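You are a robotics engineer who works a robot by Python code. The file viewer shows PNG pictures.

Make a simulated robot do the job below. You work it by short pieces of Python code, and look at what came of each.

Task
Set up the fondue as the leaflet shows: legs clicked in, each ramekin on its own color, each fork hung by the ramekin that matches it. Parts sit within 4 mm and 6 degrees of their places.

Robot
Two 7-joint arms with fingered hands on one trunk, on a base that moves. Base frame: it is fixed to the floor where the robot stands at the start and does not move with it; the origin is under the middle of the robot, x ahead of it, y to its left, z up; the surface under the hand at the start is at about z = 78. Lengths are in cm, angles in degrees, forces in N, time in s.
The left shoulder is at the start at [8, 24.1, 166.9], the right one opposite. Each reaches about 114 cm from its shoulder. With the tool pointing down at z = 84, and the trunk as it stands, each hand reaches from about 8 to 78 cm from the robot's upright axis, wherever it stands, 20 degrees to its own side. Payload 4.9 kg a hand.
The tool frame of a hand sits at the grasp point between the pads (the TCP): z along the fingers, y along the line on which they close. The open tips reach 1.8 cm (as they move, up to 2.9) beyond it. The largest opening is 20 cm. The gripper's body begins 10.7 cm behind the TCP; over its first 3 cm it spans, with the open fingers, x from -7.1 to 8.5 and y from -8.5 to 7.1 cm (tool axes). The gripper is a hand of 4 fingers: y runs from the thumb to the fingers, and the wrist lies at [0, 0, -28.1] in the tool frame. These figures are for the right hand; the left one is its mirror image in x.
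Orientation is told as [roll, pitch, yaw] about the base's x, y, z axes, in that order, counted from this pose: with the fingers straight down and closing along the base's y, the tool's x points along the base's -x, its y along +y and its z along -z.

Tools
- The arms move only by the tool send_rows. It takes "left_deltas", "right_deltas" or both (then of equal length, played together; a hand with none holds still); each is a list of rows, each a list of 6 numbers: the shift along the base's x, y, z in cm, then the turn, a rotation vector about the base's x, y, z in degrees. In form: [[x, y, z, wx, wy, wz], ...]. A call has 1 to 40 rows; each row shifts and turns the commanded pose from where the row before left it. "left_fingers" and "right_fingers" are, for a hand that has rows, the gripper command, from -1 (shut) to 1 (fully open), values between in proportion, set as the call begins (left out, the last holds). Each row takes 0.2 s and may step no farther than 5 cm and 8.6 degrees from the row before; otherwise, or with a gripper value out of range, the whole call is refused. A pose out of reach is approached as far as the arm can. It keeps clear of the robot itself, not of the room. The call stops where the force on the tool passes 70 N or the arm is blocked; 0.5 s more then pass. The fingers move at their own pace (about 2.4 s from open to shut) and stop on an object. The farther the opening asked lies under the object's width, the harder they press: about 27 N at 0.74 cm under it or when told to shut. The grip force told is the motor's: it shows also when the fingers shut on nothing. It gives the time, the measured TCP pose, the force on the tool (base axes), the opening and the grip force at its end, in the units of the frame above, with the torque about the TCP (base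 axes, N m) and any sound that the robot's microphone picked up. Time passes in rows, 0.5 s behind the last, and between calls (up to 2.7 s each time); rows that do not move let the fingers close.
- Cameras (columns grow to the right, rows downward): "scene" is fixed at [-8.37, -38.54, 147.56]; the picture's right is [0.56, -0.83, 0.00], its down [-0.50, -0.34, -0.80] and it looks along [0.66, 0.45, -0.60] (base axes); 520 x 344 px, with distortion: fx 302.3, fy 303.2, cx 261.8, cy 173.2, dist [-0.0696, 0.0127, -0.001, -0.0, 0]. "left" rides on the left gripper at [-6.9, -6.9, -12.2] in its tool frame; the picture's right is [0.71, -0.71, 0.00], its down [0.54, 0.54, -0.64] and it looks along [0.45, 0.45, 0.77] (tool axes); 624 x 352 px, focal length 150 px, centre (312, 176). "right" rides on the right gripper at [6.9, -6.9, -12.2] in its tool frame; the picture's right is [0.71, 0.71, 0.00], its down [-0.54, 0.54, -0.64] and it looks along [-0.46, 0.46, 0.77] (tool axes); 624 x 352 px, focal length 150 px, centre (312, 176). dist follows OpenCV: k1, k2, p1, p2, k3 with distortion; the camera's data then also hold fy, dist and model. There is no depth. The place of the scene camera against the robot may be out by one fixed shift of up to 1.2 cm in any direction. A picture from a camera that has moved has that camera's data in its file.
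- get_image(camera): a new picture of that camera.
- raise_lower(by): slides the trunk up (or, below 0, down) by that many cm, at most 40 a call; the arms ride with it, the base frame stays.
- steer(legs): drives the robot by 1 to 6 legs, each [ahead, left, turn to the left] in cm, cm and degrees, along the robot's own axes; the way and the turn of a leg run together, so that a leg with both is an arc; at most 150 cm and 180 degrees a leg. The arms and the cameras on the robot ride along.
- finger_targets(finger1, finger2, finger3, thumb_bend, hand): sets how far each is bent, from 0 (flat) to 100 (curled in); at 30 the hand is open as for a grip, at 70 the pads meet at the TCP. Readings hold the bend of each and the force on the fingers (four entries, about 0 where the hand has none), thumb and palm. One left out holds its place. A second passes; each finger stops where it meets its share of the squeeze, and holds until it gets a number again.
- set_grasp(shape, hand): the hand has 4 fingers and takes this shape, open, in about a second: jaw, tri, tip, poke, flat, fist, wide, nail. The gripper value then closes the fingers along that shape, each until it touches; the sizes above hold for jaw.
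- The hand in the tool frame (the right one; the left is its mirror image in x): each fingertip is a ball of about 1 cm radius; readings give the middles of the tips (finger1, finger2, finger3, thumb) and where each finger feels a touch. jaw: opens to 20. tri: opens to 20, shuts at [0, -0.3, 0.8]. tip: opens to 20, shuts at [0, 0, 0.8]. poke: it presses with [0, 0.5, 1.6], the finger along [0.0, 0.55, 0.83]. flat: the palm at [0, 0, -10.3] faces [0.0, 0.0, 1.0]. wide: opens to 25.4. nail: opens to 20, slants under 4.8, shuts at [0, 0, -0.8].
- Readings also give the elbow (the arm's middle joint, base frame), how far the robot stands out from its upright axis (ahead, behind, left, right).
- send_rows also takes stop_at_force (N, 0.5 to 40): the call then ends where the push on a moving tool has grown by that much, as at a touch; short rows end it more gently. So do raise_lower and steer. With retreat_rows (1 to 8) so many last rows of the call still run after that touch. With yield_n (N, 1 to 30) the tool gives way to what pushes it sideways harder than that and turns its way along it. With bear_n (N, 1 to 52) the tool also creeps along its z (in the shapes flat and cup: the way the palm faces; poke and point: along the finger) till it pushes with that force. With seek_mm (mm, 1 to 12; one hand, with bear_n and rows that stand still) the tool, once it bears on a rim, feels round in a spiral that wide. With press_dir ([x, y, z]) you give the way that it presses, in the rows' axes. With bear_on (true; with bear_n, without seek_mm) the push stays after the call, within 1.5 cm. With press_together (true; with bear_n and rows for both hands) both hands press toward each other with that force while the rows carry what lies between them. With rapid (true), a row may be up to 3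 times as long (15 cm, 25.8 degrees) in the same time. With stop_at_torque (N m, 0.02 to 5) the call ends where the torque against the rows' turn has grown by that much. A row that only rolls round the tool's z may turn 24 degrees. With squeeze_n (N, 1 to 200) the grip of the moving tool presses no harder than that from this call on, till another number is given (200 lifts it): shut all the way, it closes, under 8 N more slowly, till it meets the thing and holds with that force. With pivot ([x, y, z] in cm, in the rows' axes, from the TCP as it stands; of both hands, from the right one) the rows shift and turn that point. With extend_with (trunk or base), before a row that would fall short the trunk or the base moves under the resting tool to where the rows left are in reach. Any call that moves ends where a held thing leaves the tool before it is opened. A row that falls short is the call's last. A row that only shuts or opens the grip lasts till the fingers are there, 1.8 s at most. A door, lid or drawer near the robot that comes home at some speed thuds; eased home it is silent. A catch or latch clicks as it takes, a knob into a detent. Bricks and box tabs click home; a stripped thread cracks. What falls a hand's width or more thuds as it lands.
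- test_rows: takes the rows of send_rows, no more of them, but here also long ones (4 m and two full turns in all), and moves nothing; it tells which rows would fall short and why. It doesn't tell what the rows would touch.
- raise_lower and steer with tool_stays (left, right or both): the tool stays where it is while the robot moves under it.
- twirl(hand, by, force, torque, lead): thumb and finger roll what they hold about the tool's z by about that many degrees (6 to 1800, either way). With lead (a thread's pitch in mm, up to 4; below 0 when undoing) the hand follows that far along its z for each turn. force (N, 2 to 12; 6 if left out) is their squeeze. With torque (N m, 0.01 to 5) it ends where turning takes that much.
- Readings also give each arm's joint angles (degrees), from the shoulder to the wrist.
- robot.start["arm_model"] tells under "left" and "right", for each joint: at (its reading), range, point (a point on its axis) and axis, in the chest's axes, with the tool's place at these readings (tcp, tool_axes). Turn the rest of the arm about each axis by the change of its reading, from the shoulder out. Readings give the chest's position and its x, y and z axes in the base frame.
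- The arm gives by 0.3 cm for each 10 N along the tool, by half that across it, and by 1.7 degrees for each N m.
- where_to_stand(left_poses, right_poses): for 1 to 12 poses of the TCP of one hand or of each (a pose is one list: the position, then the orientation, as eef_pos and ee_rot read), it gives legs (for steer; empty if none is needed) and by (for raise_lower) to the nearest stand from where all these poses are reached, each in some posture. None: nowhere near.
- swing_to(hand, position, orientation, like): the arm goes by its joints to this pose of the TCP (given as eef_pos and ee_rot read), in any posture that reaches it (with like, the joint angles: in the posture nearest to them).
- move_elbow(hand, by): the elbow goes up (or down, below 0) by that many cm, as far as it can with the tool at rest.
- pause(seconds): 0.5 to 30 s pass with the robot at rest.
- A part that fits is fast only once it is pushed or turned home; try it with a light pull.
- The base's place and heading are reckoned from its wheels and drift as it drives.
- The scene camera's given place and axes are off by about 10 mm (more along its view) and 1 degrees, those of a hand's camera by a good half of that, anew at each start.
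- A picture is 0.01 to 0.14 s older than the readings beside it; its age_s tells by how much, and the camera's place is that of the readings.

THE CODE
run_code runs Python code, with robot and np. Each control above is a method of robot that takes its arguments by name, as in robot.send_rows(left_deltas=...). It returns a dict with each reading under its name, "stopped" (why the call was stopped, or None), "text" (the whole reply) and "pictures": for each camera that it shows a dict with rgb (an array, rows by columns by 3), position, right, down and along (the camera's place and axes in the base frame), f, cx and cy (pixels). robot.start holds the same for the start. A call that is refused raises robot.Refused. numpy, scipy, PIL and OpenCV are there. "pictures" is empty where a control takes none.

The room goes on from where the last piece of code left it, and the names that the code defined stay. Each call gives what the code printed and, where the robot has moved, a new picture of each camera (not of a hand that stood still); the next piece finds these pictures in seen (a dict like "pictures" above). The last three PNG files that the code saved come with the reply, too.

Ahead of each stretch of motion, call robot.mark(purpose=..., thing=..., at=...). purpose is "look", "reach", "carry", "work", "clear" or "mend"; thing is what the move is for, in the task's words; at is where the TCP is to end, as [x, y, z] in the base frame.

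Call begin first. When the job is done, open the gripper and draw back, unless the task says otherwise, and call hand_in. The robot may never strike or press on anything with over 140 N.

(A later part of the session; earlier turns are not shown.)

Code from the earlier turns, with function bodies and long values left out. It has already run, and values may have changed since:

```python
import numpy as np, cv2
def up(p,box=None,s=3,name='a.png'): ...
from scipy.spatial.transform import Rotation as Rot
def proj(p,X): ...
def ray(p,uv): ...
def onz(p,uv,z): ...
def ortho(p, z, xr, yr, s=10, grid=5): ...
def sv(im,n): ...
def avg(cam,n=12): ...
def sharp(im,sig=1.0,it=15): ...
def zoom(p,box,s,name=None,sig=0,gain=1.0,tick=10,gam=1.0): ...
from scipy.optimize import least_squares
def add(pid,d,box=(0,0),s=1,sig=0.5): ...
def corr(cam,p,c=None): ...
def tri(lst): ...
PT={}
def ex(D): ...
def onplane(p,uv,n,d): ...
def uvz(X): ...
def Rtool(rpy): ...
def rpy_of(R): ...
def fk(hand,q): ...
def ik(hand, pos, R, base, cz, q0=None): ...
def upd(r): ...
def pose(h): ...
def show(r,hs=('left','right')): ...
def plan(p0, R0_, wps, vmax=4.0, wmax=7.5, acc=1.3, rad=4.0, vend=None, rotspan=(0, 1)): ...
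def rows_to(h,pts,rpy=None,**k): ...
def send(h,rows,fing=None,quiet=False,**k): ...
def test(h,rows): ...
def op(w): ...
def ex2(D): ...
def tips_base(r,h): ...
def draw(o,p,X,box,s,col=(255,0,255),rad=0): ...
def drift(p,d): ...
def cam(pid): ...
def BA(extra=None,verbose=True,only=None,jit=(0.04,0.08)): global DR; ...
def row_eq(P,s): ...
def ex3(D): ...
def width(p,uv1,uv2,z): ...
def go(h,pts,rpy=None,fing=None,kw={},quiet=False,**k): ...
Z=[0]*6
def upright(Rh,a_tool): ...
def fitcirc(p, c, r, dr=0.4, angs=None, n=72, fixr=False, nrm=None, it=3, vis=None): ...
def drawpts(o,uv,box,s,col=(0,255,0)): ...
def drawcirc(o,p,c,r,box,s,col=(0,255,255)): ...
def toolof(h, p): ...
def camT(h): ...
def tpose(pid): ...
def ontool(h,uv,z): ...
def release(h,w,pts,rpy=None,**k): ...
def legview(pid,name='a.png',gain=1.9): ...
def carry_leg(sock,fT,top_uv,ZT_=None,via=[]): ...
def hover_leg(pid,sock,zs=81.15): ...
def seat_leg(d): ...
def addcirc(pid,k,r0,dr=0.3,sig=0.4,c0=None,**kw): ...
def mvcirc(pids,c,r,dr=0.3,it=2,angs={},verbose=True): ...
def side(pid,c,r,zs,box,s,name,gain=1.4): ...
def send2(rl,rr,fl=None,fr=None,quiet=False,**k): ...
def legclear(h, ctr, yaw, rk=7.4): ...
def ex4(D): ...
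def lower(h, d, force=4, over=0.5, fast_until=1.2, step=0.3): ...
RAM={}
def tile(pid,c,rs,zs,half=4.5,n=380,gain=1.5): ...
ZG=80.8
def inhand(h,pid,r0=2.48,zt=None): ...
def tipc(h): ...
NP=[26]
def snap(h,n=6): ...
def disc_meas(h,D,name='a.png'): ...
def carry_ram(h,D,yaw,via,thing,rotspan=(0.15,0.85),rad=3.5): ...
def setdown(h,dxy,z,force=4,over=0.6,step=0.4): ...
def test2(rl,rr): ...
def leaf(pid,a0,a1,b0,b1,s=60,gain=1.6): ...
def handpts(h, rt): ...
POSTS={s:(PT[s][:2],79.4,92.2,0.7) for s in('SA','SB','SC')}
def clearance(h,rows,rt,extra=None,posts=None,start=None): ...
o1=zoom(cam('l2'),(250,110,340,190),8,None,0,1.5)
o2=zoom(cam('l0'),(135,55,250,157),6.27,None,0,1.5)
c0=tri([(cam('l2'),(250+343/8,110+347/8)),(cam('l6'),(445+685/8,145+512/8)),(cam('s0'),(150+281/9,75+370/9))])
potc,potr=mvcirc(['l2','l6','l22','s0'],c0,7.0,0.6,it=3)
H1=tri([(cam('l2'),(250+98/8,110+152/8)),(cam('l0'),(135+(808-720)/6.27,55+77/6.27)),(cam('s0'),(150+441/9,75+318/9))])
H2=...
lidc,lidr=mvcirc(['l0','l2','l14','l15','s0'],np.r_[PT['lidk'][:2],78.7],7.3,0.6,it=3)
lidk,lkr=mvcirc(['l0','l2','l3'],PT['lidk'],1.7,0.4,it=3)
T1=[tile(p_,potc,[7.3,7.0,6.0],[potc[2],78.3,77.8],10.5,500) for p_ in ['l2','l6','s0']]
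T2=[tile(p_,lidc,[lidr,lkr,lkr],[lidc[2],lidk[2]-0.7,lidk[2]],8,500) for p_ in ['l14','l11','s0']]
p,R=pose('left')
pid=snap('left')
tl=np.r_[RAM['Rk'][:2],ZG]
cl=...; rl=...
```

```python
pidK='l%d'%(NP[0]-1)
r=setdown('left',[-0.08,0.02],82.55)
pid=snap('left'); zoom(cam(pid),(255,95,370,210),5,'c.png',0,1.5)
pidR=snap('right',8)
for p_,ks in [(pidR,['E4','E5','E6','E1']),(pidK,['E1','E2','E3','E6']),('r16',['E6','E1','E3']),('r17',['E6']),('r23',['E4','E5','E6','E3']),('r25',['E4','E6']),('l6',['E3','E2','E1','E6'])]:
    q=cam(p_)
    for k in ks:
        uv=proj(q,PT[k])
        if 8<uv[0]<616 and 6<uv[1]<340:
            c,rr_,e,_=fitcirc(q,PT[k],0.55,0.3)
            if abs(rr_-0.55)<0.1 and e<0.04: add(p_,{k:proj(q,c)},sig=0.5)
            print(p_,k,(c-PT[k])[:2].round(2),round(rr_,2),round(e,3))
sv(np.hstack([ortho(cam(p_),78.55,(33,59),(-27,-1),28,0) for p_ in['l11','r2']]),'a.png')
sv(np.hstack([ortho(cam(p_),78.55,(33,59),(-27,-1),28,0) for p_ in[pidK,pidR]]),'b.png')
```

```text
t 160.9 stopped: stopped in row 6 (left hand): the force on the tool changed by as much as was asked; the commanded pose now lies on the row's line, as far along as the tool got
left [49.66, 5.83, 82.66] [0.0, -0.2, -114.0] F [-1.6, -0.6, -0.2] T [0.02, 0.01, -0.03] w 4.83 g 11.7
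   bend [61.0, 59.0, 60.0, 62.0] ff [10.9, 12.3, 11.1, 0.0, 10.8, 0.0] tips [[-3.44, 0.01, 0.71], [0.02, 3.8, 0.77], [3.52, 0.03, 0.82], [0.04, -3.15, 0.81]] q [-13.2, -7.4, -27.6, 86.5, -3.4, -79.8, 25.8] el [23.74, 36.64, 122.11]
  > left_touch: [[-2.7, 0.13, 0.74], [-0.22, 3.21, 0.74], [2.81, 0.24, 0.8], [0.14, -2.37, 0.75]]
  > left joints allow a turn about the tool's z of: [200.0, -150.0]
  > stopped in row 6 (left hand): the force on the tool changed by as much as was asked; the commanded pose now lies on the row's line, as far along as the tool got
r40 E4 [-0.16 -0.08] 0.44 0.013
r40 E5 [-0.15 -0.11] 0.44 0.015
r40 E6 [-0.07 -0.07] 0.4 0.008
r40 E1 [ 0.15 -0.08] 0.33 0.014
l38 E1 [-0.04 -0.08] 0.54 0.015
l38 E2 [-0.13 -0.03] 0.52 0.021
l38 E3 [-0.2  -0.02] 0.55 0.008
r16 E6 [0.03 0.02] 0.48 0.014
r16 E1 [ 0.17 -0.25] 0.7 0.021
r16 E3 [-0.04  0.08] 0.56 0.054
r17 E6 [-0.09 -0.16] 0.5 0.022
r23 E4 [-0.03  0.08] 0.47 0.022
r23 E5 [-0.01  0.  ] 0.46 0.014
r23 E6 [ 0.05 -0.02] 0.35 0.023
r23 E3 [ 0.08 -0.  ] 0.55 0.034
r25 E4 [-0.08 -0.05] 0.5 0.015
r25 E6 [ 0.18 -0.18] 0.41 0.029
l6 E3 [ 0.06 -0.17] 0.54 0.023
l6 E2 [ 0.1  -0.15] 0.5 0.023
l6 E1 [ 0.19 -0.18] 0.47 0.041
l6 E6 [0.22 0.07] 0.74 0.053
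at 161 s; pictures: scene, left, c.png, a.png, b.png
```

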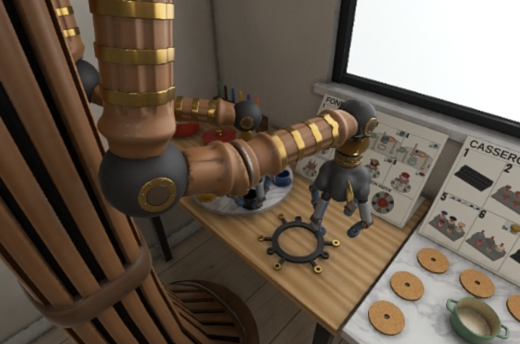

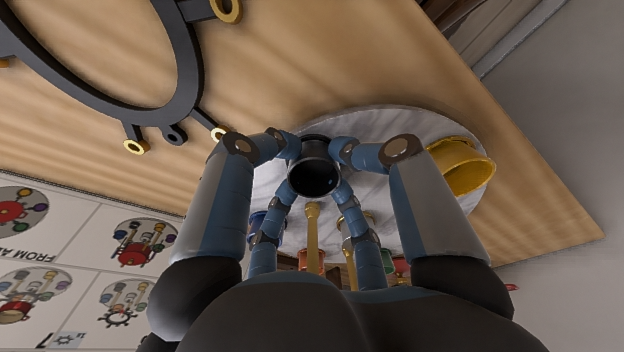

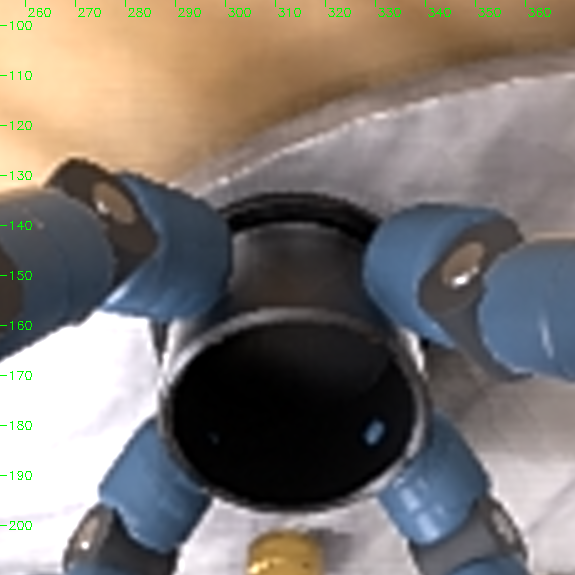

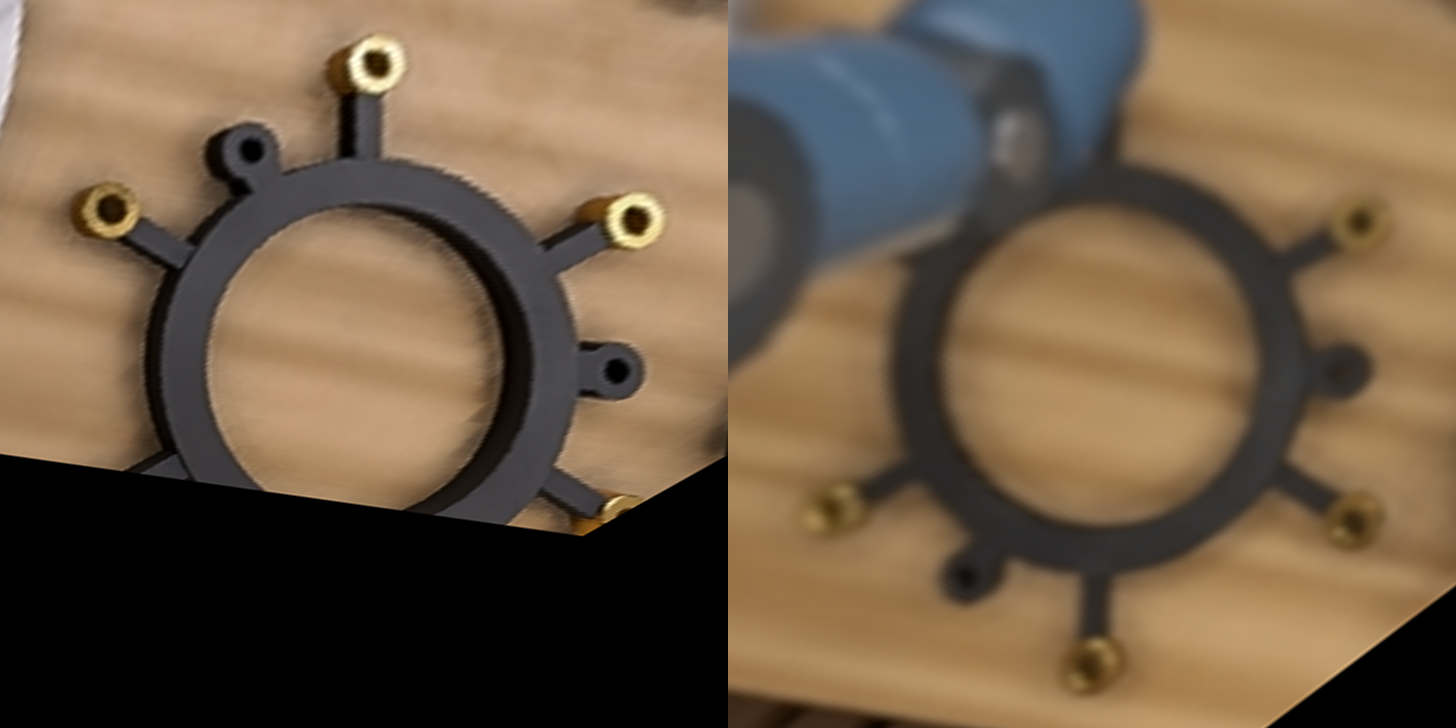

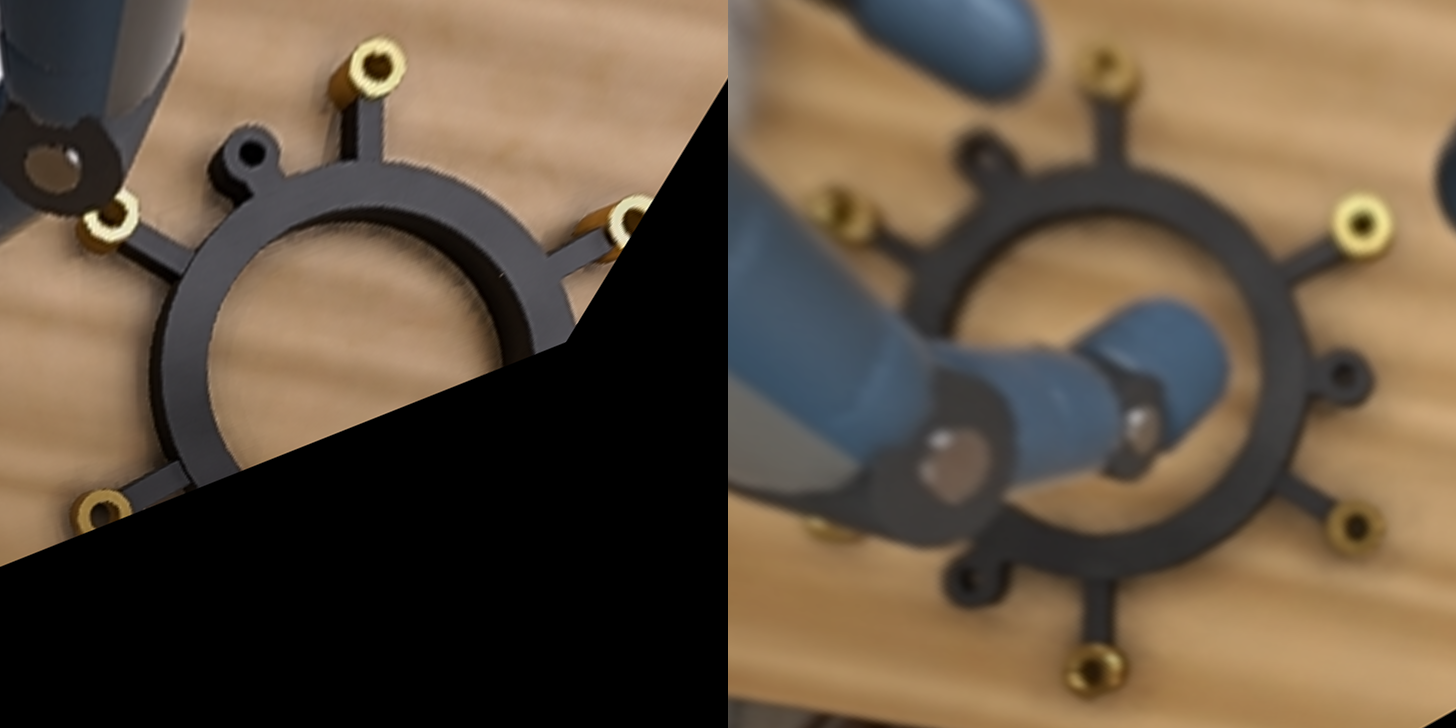

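```python
BA(ex4,only=['E1','E2','E3','E4','G1','G2','G3','C','SA','SB','SC','TA','TB'],jit=(0.08,0.1))
def ringfit(E):
    P=np.array(E); c=P.mean(0); a=(((P[:,0]-c[0])+1j*(P[:,1]-c[1]))/np.exp(1j*np.radians(60*np.arange(6)))).mean(); return c,abs(a),np.degrees(np.angle(a))
RC,RE,RA=ringfit([PT['E%d'%i] for i in range(1,7)]); print(RC,RE,RA)
p,R=pose('left')
robot.mark(purpose='clear',thing='black ramekin',at=(p+[0,0,14]).tolist())
r=send('left',[Z],op(8.2),quiet=True)
pid=snap('left'); zoom(cam(pid),(255,95,370,210),5,'c.png',0,1.8)
POSTS['ram_k']=(PT['Dk'][:2],79.4,83.0,2.8)
POT=np.array([73.25,61.5]); tl=np.r_[POT,92]
rl=rows_to('left',[p+[0,0,14.5],[67,45,97],tl],[0,0,-53],rad=[4,8],rotspan=(0.22,0.95),vmax=3.9,acc=1.0)
print(clearance('left',rl,7),clearance('left',rl,10.2)['SB'])
YRING=RA-15; tr=np.r_[RC[:2],83.5]
rr=rows_to('right',[tr+[0,0,2.5],tr],[0,0,YRING],vmax=2.2,acc=0.6,rad=2.5); rr=np.r_[np.zeros((len(rl)-len(rr),6)),rr]
if test2(rl,rr):
    robot.mark(purpose='reach',thing='ring (right hand), pot (left hand)',at=tr.tolist())
    r=send2(rl,rr,fl=op(18.4),fr=op(16.8))
    pidR=snap('right',8); pidL=snap('left',8)
    q=cam(pidR); o=zoom(q,(140,20,480,240),4.5,None,0.7,1.4,tick=20); draw(o,q,[PT[k] for k in['E1','E2','E3','E4','E5','E6','G1','G2','G3']],(140,20),4.5,(0,255,255)); sv(o,'a.png')
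```

```text
cost 76.8 213 drift [0.38 0.09 0.1 ]
scene [ 1.05  0.59  1.9  -0.27 -0.92 -0.16] [0.25 0.26 0.17 0.13 0.13 0.11]
left [-0.45 -0.23  0.37 -0.23  0.5  -0.2 ] [0.05 0.07 0.1  0.13 0.09 0.08]
right [ 0.18 -0.04 -0.84 -0.24  0.26 -0.33] [0.08 0.08 0.11 0.12 0.11 0.12]
C [59.59 17.54 79.81] [0.06 0.05 0.15]
E1 [ 56.62 -14.42  78.58] [0.07 0.06 0.11]
E2 [51.45 -4.98 78.58] [0.07 0.06 0.11]
E3 [40.7  -4.73 78.57] [0.07 0.06 0.11]
E4 [ 35.07 -13.89  78.58] [0.08 0.07 0.11]
G1 [53.56 -9.95 78.62] [0.08 0.08 0.12]
G2 [38.23 -9.61 78.62] [0.1  0.11 0.12]
G3 [ 45.67 -22.94  78.62] [0.09 0.09 0.12]
SA [52.8  23.04 80.67] [0.06 0.05 0.12]
SB [58.18  8.82 80.66] [0.06 0.06 0.12]
SC [67.79 20.58 80.67] [0.06 0.05 0.13]
TA [52.8  23.05 91.98] [0.07 0.09 0.13]
TB [58.22  8.8  91.98] [0.07 0.08 0.12]
  big r0 leafL [-1.  -0.2]
  big l6 Dy [-0.2  1.2]
  big r18 capk [0.3 1.5]
[ 45.84261853 -14.16622459  78.57664882] 10.76497754355757 -1.4132845866705759
{'SA': (3.3, 10), 'SB': (2.4, 0), 'SC': (3.8, 9), 'ram_p': (12.0, 13), 'ram_g': (12.0, 11), 'ram_b': (4.3, 0), 'ram_o': (14.9, 9), 'ram_y': (6.8, 0), 'pot': (4.8, 22), 'poth': (5.8, 20), 'ram_k': (2.8, 1)} (2.4, 0)
23 min gap 29.1 every row is in reach
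t 168.2 stopped: None
left [73.12, 61.6, 92.07] [0.1, 0.3, -53.0] F [-0.7, 0.7, 0.9] T [-0.02, -0.01, -0.02] w 18.4 g 0.0
   bend [33.0, 33.0, 33.0, 33.0] ff [0.0, 0.0, 0.1, 0.1, 0.0, 0.1] tips [[-10.24, -0.02, 0.79], [0.01, 10.21, 0.82], [10.16, -0.01, 0.84], [-0.04, -10.16, 0.94]] q [21.3, 9.0, 16.9, 82.7, -2.7, -91.1, 7.6] el [37.0, 41.54, 123.06]
right [45.85, -13.95, 83.54] [-0.4, 0.1, -16.6] F [0.5, 0.2, 1.0] T [0.0, -0.03, 0.0] w 16.58 g 0.1
   bend [37.0, 36.0, 37.0, 37.0] ff [0.1, 0.0, 0.0, 0.0, 0.1, 0.0] tips [[9.38, -0.1, 0.77], [-0.03, 9.41, 0.77], [-9.27, -0.05, 0.85], [-0.02, -9.26, 0.86]] q [-0.2, -22.0, -0.1, 100.5, -0.5, -78.6, -81.5] el [6.4, -8.23, 123.84]
  > left joints allow a turn about the tool's z of: [180.0, -170.0]
  > right joints allow a turn about the tool's z of: [50.0, -150.0]
at 168 s; pictures: scene, right, left, c.png, a.png
```

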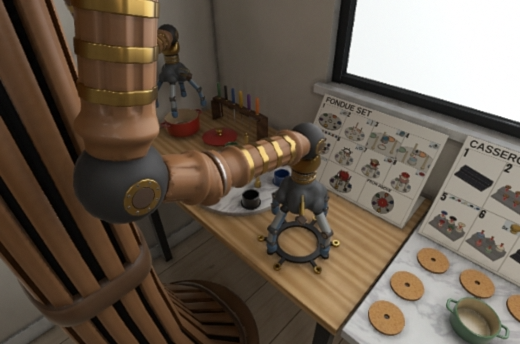

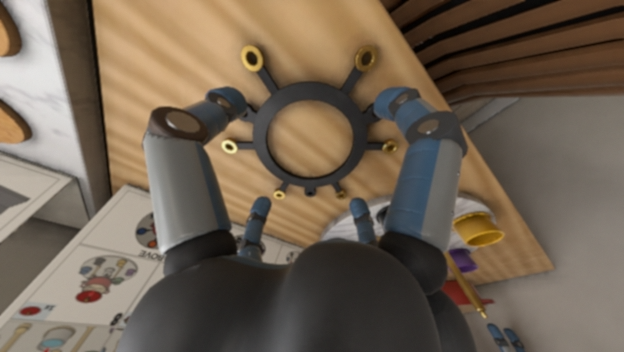

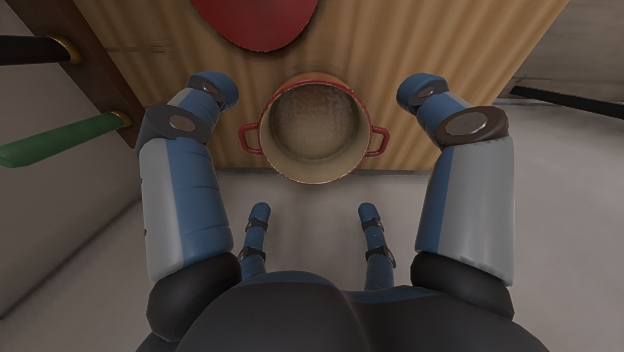

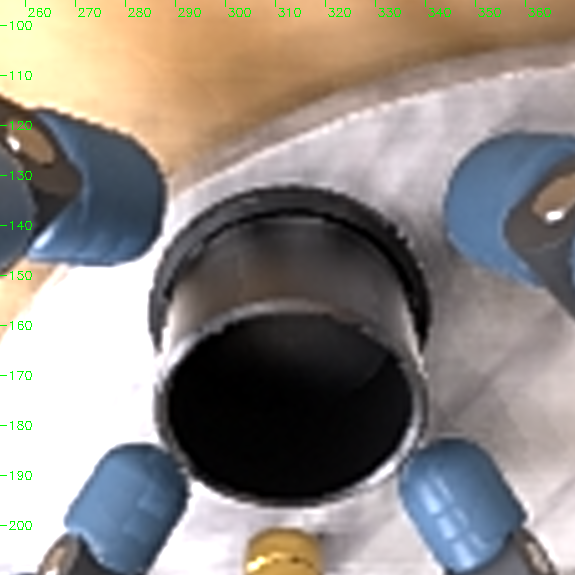

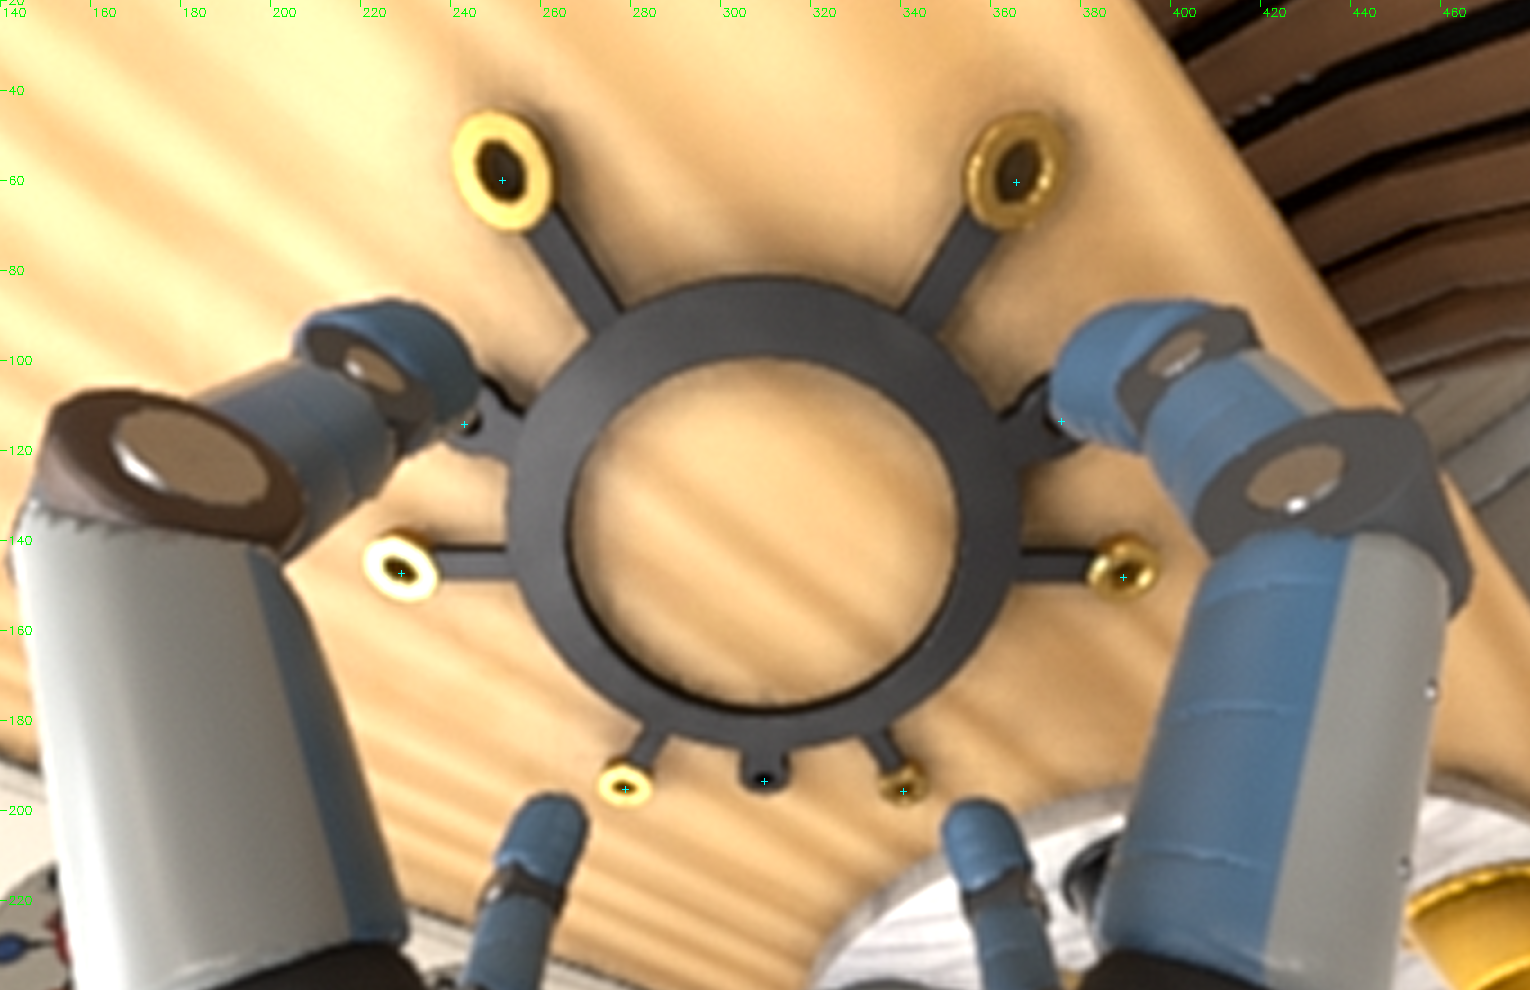

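```python
def ring_model(x):
    R=Rot.from_euler('ZYX',[x[3],x[4],x[5]],degrees=True).as_matrix(); A=np.radians(60*np.arange(6)); G=np.radians([30,150,270])
    return x[:3]+np.c_[RE*np.cos(A),RE*np.sin(A),0*A]@R.T, x[:3]+np.c_[8.72*np.cos(G),8.72*np.sin(G),0*G]@R.T, R
def ring_meas(pid,x0,use=range(6),level=False,name='a.png',box=(140,20,480,240),s=4.5):
    q=cam(pid); x=np.array(x0,float); o=zoom(q,box,s,None,0.7,1.4,tick=20)
    for it in range(2):
        E,G,R=ring_model(x); uv={}; allp=[]
        for i in use:
            c,rr_,e,pts=fitcirc(q,E[i],0.52,0.35 if it==0 else 0.2,nrm=R[:,2]); uv[i]=proj(q,c); allp.append(pts)
        ci,ri,e,pi=fitcirc(q,x[:3],5.75,0.3,nrm=R[:,2],n=90); 
        def f(y):
            y=np.r_[y[:4],0,0] if level else y
            E,_,_=ring_model(y); return np.ravel([proj(q,E[i])-uv[i] for i in use])
        sol=least_squares(f,x,loss='soft_l1',f_scale=0.4); x=sol.x
    for pts in allp: drawpts(o,pts,box,s)
    E,G,R=ring_model(x); draw(o,q,np.r_[E,G],box,s,(0,255,255)); sv(o,name)
    print('ring',x.round(2),'res',np.abs(sol.fun).max().round(2),'inner',ci.round(2),round(ri,2)); return x
x=ring_meas(pidR,np.r_[RC,RA,0,0]); a,R=tpose(pidR); print('hand',a.round(2),rpy_of(R).round(2))
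x=ring_meas(pidR,np.r_[RC,RA,0,0],level=True)
```

```text
ring [ 4.572e+01 -1.423e+01  7.861e+01 -1.430e+00 -1.000e-01  3.000e-02] res 0.28 inner [ 45.67 -14.26  78.61] 5.74
hand [ 45.99 -13.94  83.56] [ -0.51   0.12 -16.63]
ring [ 45.72 -14.23  78.61  -1.43   0.     0.  ] res 0.31 inner [ 45.67 -14.26  78.61] 5.74
at 168 s; pictures: a.png
```

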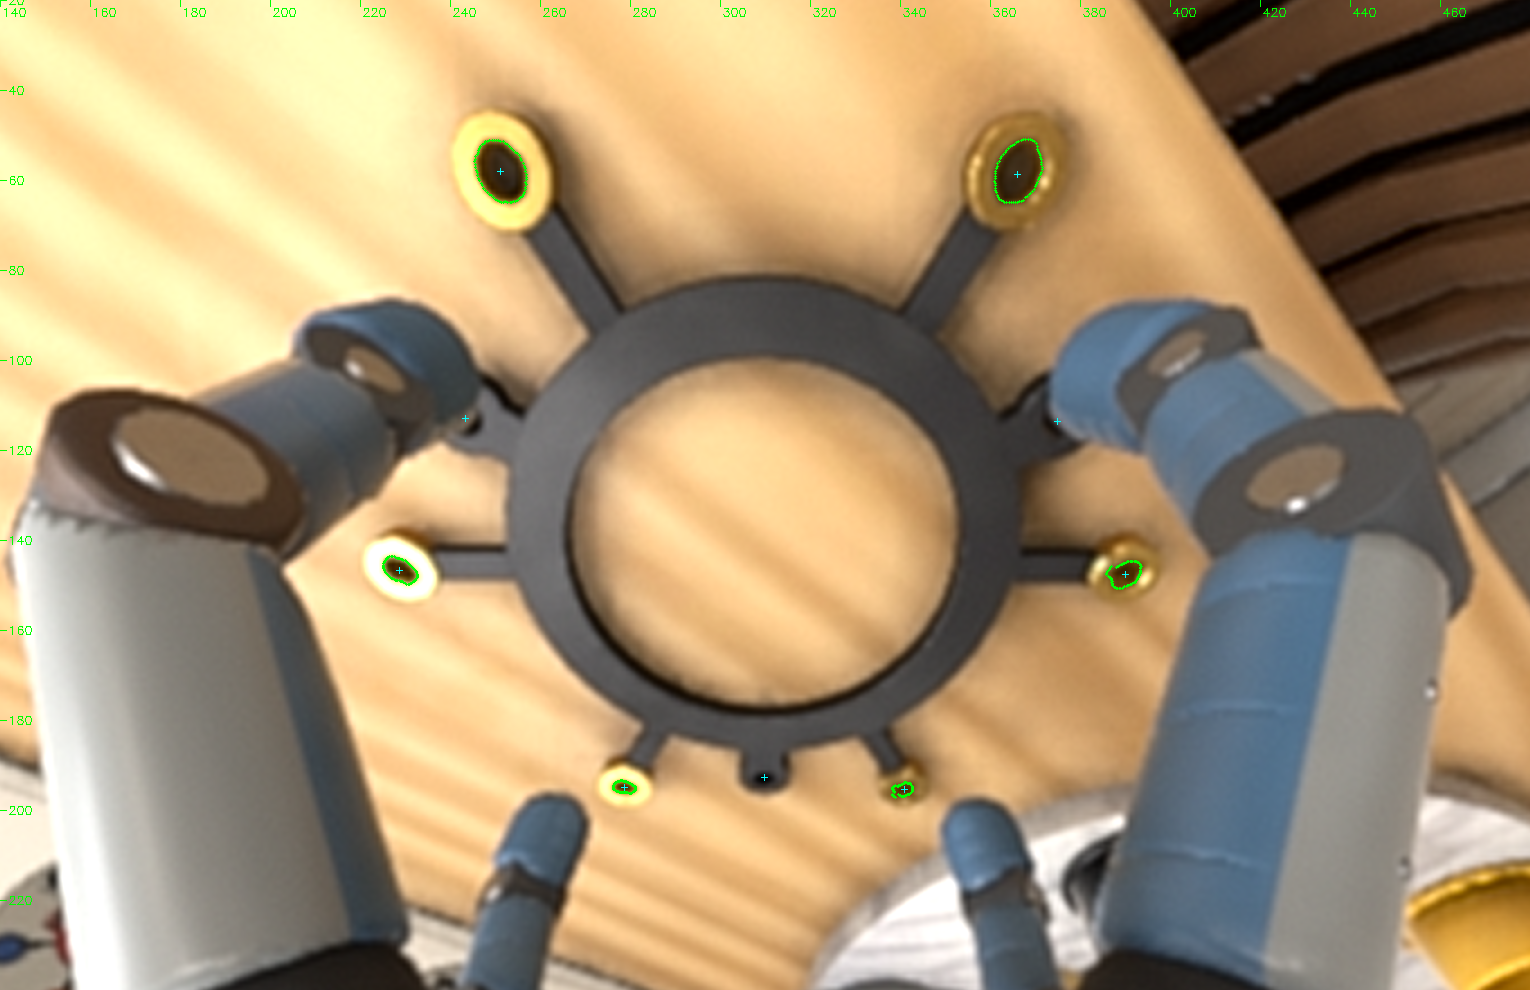

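```python
robot.mark(purpose='reach',thing='ring',at=[45.7,-14.2,79.85])
n=10; wx=np.zeros(n); wx[:2]=.5; wz=np.array([.5,.5,.5,.5,.5,.4,.35,.35,.3,.3])
r=send('right',np.c_[wx*-0.26,wx*-0.28,-wz,wx*0.45,wx*-0.1,wx*0.2],stop_at_force=6)
pid=snap('right',6); zoom(cam(pid),(140,20,480,240),4.5,'a.png',0.7,1.5,tick=20)
```

```text
t 170.8 stopped: stopped in row 10 (right hand): the force on the tool changed by as much as was asked; the commanded pose now lies on the row's line, as far along as the tool got
right [45.63, -14.25, 79.82] [0.1, 0.0, -16.1] F [-0.3, 0.6, 2.0] T [-0.02, -0.04, -0.01] w 16.58 g 0.1
   bend [36.0, 36.0, 37.0, 37.0] ff [0.6, 0.0, 0.7, 0.0, 0.0, 0.0] tips [[9.38, -0.1, 0.77], [-0.03, 9.41, 0.77], [-9.27, -0.05, 0.85], [-0.02, -9.26, 0.86]] q [-0.4, -20.7, 0.9, 94.2, 0.5, -73.4, -83.0] el [7.62, -8.24, 123.58]
  > right_touch: [[9.83, -0.03, 1.81], -, [-9.68, 0.15, 1.81], -]
  > right joints allow a turn about the tool's z of: [60.0, -150.0]
  > stopped in row 10 (right hand): the force on the tool changed by as much as was asked; the commanded pose now lies on the row's line, as far along as the tool got
at 171 s; pictures: scene, right, a.png
```

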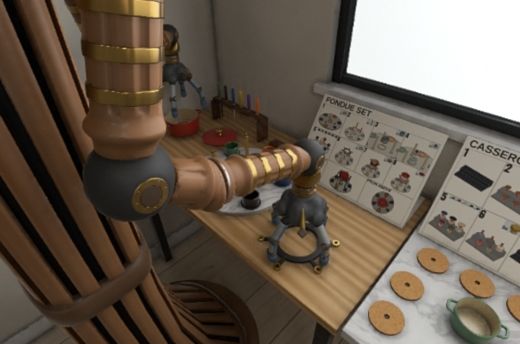

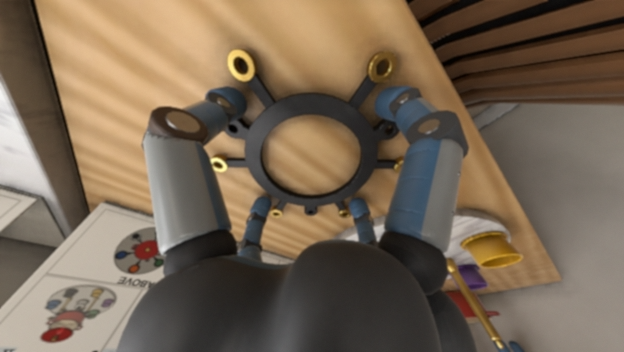

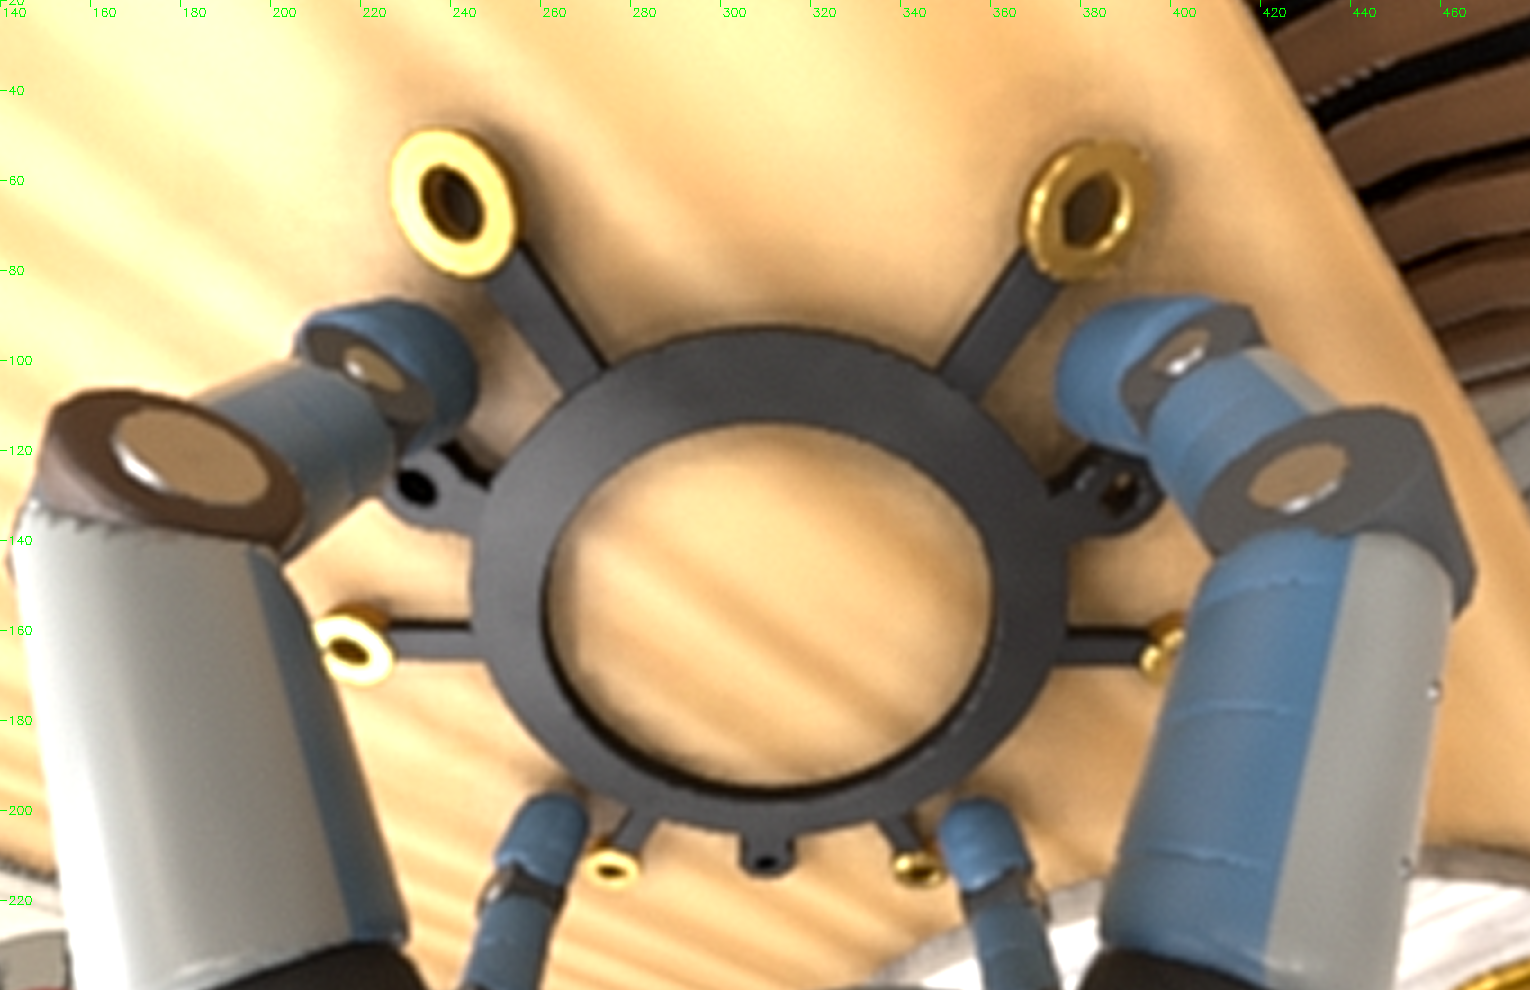

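```python
r=send('right',[Z],-1,squeeze_n=15)
pid=snap('right',6); x=ring_meas(pid,np.r_[45.65,-14.25,78.6,RA,0,0],use=[0,1,3,4,5]); a,R=tpose(pid); print(((x[:3]-a)@R).round(2))
r=upd(robot.pause(seconds=0.5)) if False else None
```

```text
t 172.7 stopped: None
right [45.63, -14.17, 79.82] [0.2, 0.1, -16.1] F [-0.8, 2.0, 3.6] T [0.03, -0.05, 0.01] w 14.16 g 15.4
   bend [42.0, 42.0, 42.0, 42.0] ff [14.3, 13.6, 14.1, 0.0, 12.3, 0.0] tips [[8.06, -0.05, 0.8], [0.05, 7.98, 0.8], [-8.06, 0.0, 0.87], [0.0, -8.16, 0.85]] q [-0.5, -20.7, 0.8, 94.4, 0.6, -73.6, -83.0] el [7.62, -8.24, 123.58]
  > left_mean force: [0.03, -0.1, 0.21]
  > right_mean force: [0.06, 0.55, 2.65]
  > right_touch: [[7.38, -0.06, 0.9], [0.03, 7.4, 0.83], [-7.49, 0.02, 1.04], [0.09, -7.47, 0.92]]
  > right joints allow a turn about the tool's z of: [60.0, -150.0]
ring [ 45.86 -14.23  78.6   -1.28   0.63   0.45] res 0.8 inner [ 45.89 -14.28  78.59] 5.78
[-0.02 -0.04  1.39]
at 173 s; pictures: scene, right, a.png
```

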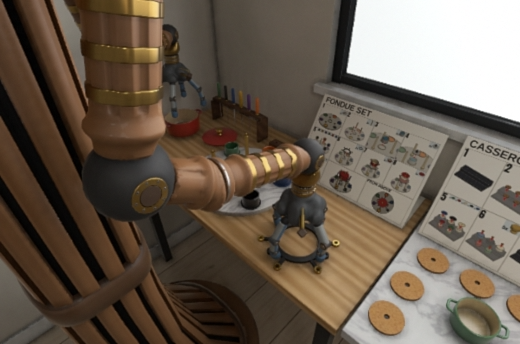

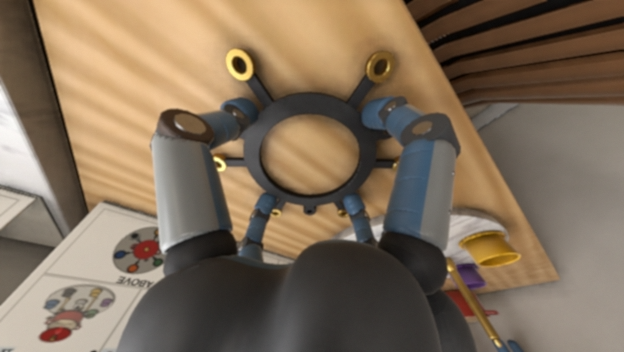

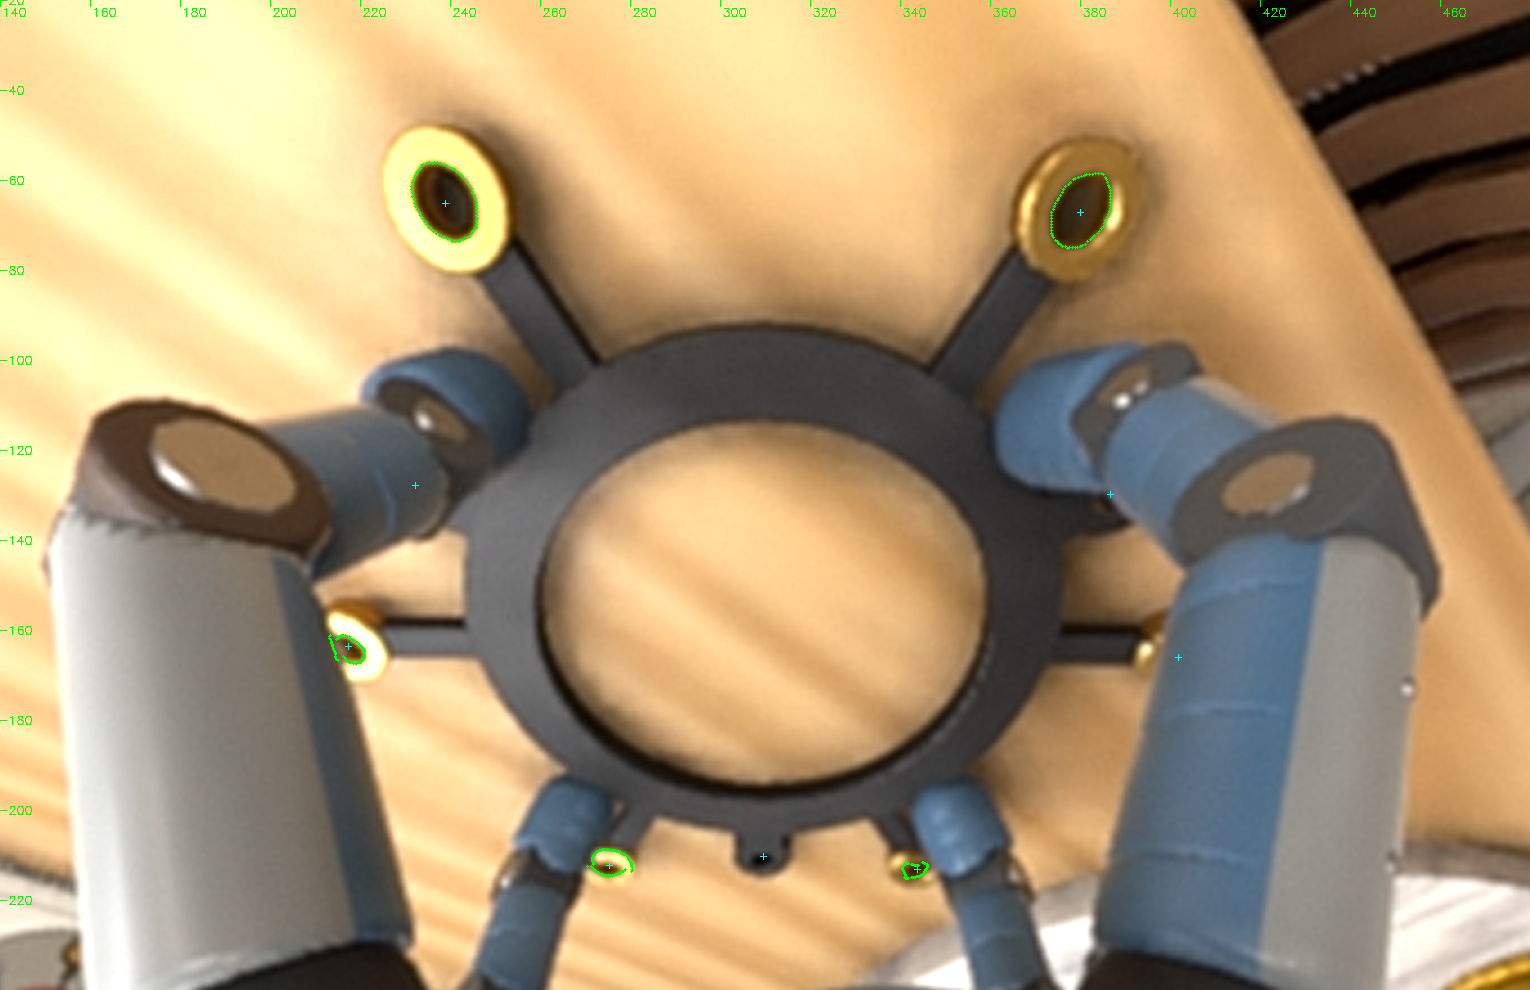

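```python
pid0=pid
robot.mark(purpose='carry',thing='ring',at=[59.6,17.5,92.8])
p,R=pose('right')
r=go('right',[p+[0,0,4]],vmax=1.5,acc=0.5)
pid=snap('right',6); a,R=tpose(pid); x=ring_meas(pid,np.r_[a+R@[0,0,1.39],RA,0,0],use=[0,1,3,4]); print(((x[:3]-a)@R).round(2),rpy_of(R))
```

```text
t 174.1 stopped: stopped in row 5 (right hand): the held thing left the tool; the commanded pose is now the measured one
right [45.7, -14.35, 82.19] [0.1, 0.1, -16.1] F [-0.5, -0.3, -0.4] T [-0.01, -0.02, -0.01] w 7.33 g 14.9
   bend [64.0, 64.0, 63.0, 55.0] ff [0.1, 0.0, 0.0, 0.0, 0.0, 0.0] tips [[3.01, 0.0, 0.12], [0.04, 2.99, 0.11], [-3.1, -0.03, 0.19], [0.06, -3.98, 0.39]] q [-0.7, -21.7, 1.0, 98.3, 0.6, -76.6, -82.8] el [6.59, -8.09, 123.83]
  > right joints allow a turn about the tool's z of: [50.0, -150.0]
  > stopped in row 5 (right hand): the held thing left the tool; the commanded pose is now the measured one
ring [ 4.590e+01 -1.436e+01  8.056e+01 -8.000e-02 -2.000e-01  1.950e+00] res 1.53 inner [ 46.   -14.26  80.45] 6.24
[-0.08 -0.03  1.6 ] [  0.14597049   0.01870167 -16.19059555]
at 175 s; pictures: scene, right, a.png
```

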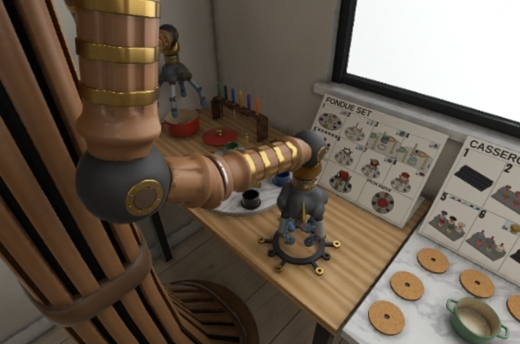

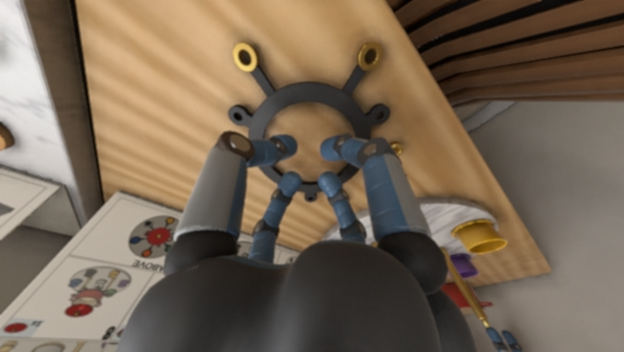

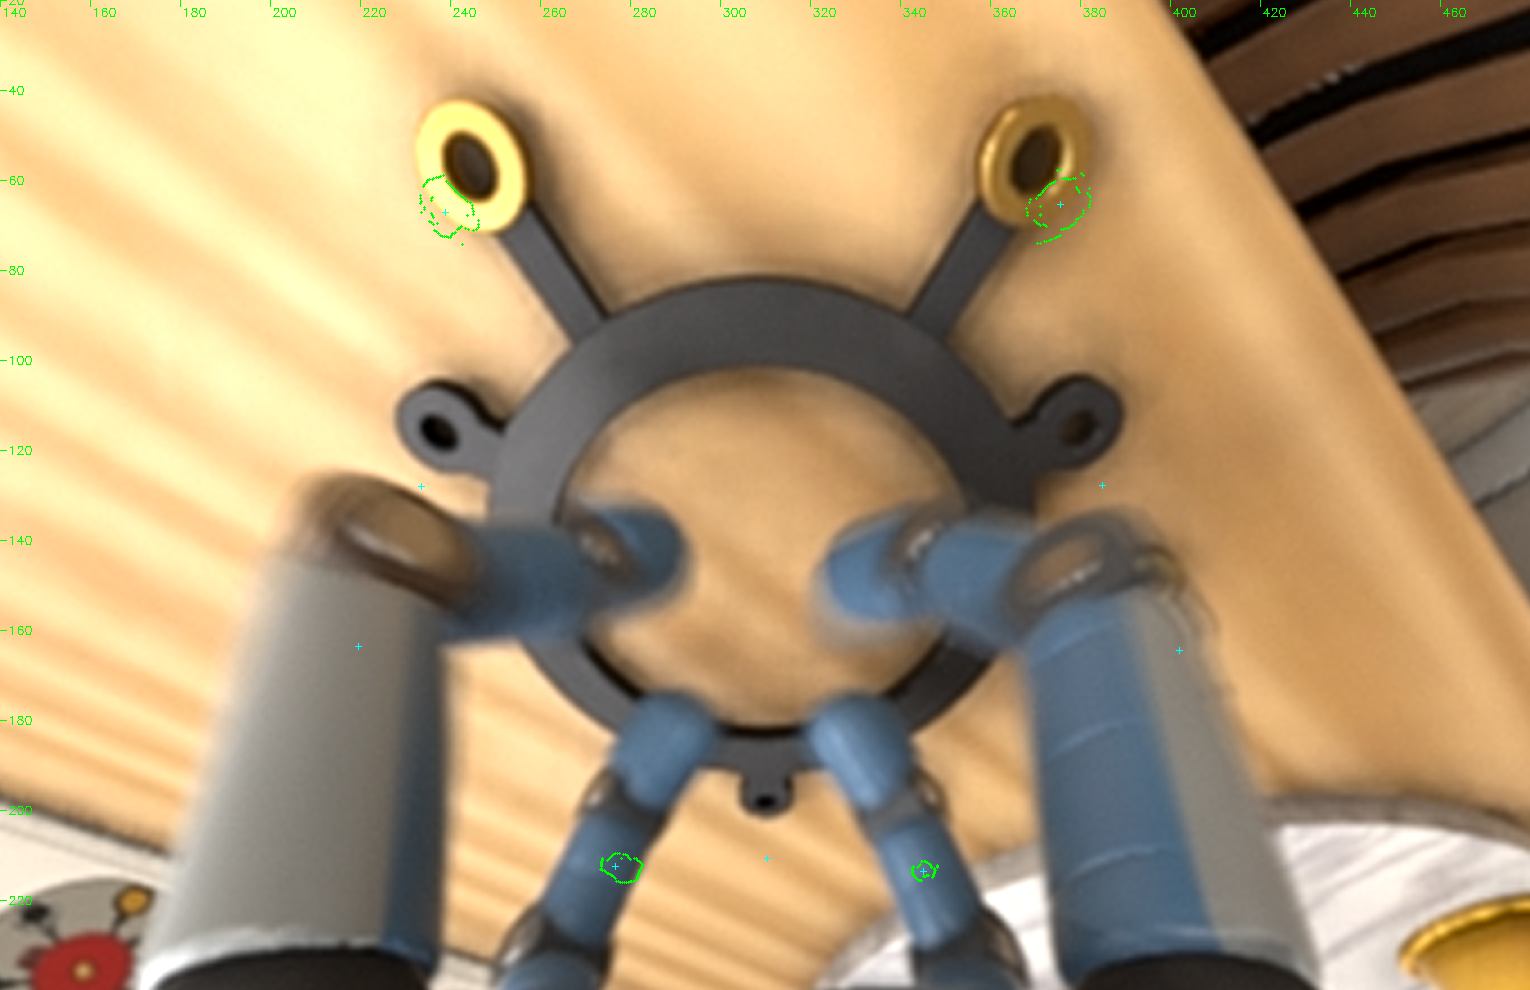

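```python
pidF=snap('right',6); x=ring_meas(pidF,np.r_[45.75,-14.23,78.6,RA,0,0],use=[3,4],level=True,name='b.png')
q=cam(pidF); ci,ri,e,_=fitcirc(q,np.r_[45.75,-14.23,78.6],5.75,0.3,n=90); print(ci,ri,e,tpose(pidF)[0])
RCn=np.array([45.8,-14.2]); an=RA+210; PIN=RCn+6.55*np.array([np.cos(np.radians(an)),np.sin(np.radians(an))]); YP=an-270; print(PIN,YP)
robot.mark(purpose='mend',thing='ring',at=[PIN[0],PIN[1],80])
r=upd(robot.set_grasp(shape='nail',hand='right')); show(r,('right',))
rows=rows_to('right',[np.r_[PIN,82.3]],[0,0,YP],wmax=5.0); print(len(rows))
r=send('right',rows,op(2.8))
pid=snap('right',6); zoom(cam(pid),(160,40,460,260),5,'a.png',0.7,1.5,tick=20)
```

```text
ring [ 45.66 -14.59  79.64  -3.1    0.     0.  ] res 0.0 inner [ 45.7  -14.52  79.21] 5.72
[ 45.42654395 -14.23717794  78.6       ] 5.642811873940856 0.06415268331536383 [ 45.8251346  -14.30667257  82.16536692]
[ 40.04848469 -17.33409821] -61.413284586670585
t 177.3 stopped: None
right [45.54, -14.24, 82.17] [0.1, 0.0, -16.1] F [-0.7, -0.1, 0.9] T [0.02, 0.06, -0.01] w 18.95 g 0.1
   bend [0.0, 32.0, 10.0, 32.0] ff [0.0, 0.0, 0.1, 0.1, 0.0, 0.1] tips [[13.93, -0.03, -0.63], [0.08, 10.42, 1.03], [-13.58, 0.02, -0.51], [-0.09, -10.52, 1.03]] q [-0.7, -21.8, 1.0, 98.4, 0.6, -76.6, -82.8] el [6.59, -8.09, 123.83]
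13
t 180.5 stopped: None
right [40.1, -17.54, 82.29] [-0.1, -0.2, -61.5] F [-0.5, 0.0, 0.2] T [0.03, 0.04, -0.02] w 3.01 g 0.1
   bend [0.0, 70.0, 0.0, 58.0] ff [0.1, 0.0, 0.0, 0.1, 0.1, 0.0] tips [[14.6, 0.08, -1.31], [-0.02, 2.44, -0.81], [-14.63, 0.03, -1.46], [0.0, -2.57, -0.75]] q [11.0, -27.3, 0.1, 102.0, 0.0, -74.4, -48.2] el [3.58, -4.25, 125.2]
  > right joints allow a turn about the tool's z of: [0.0, -210.0]
at 180 s; pictures: scene, right, b.png, a.png
```

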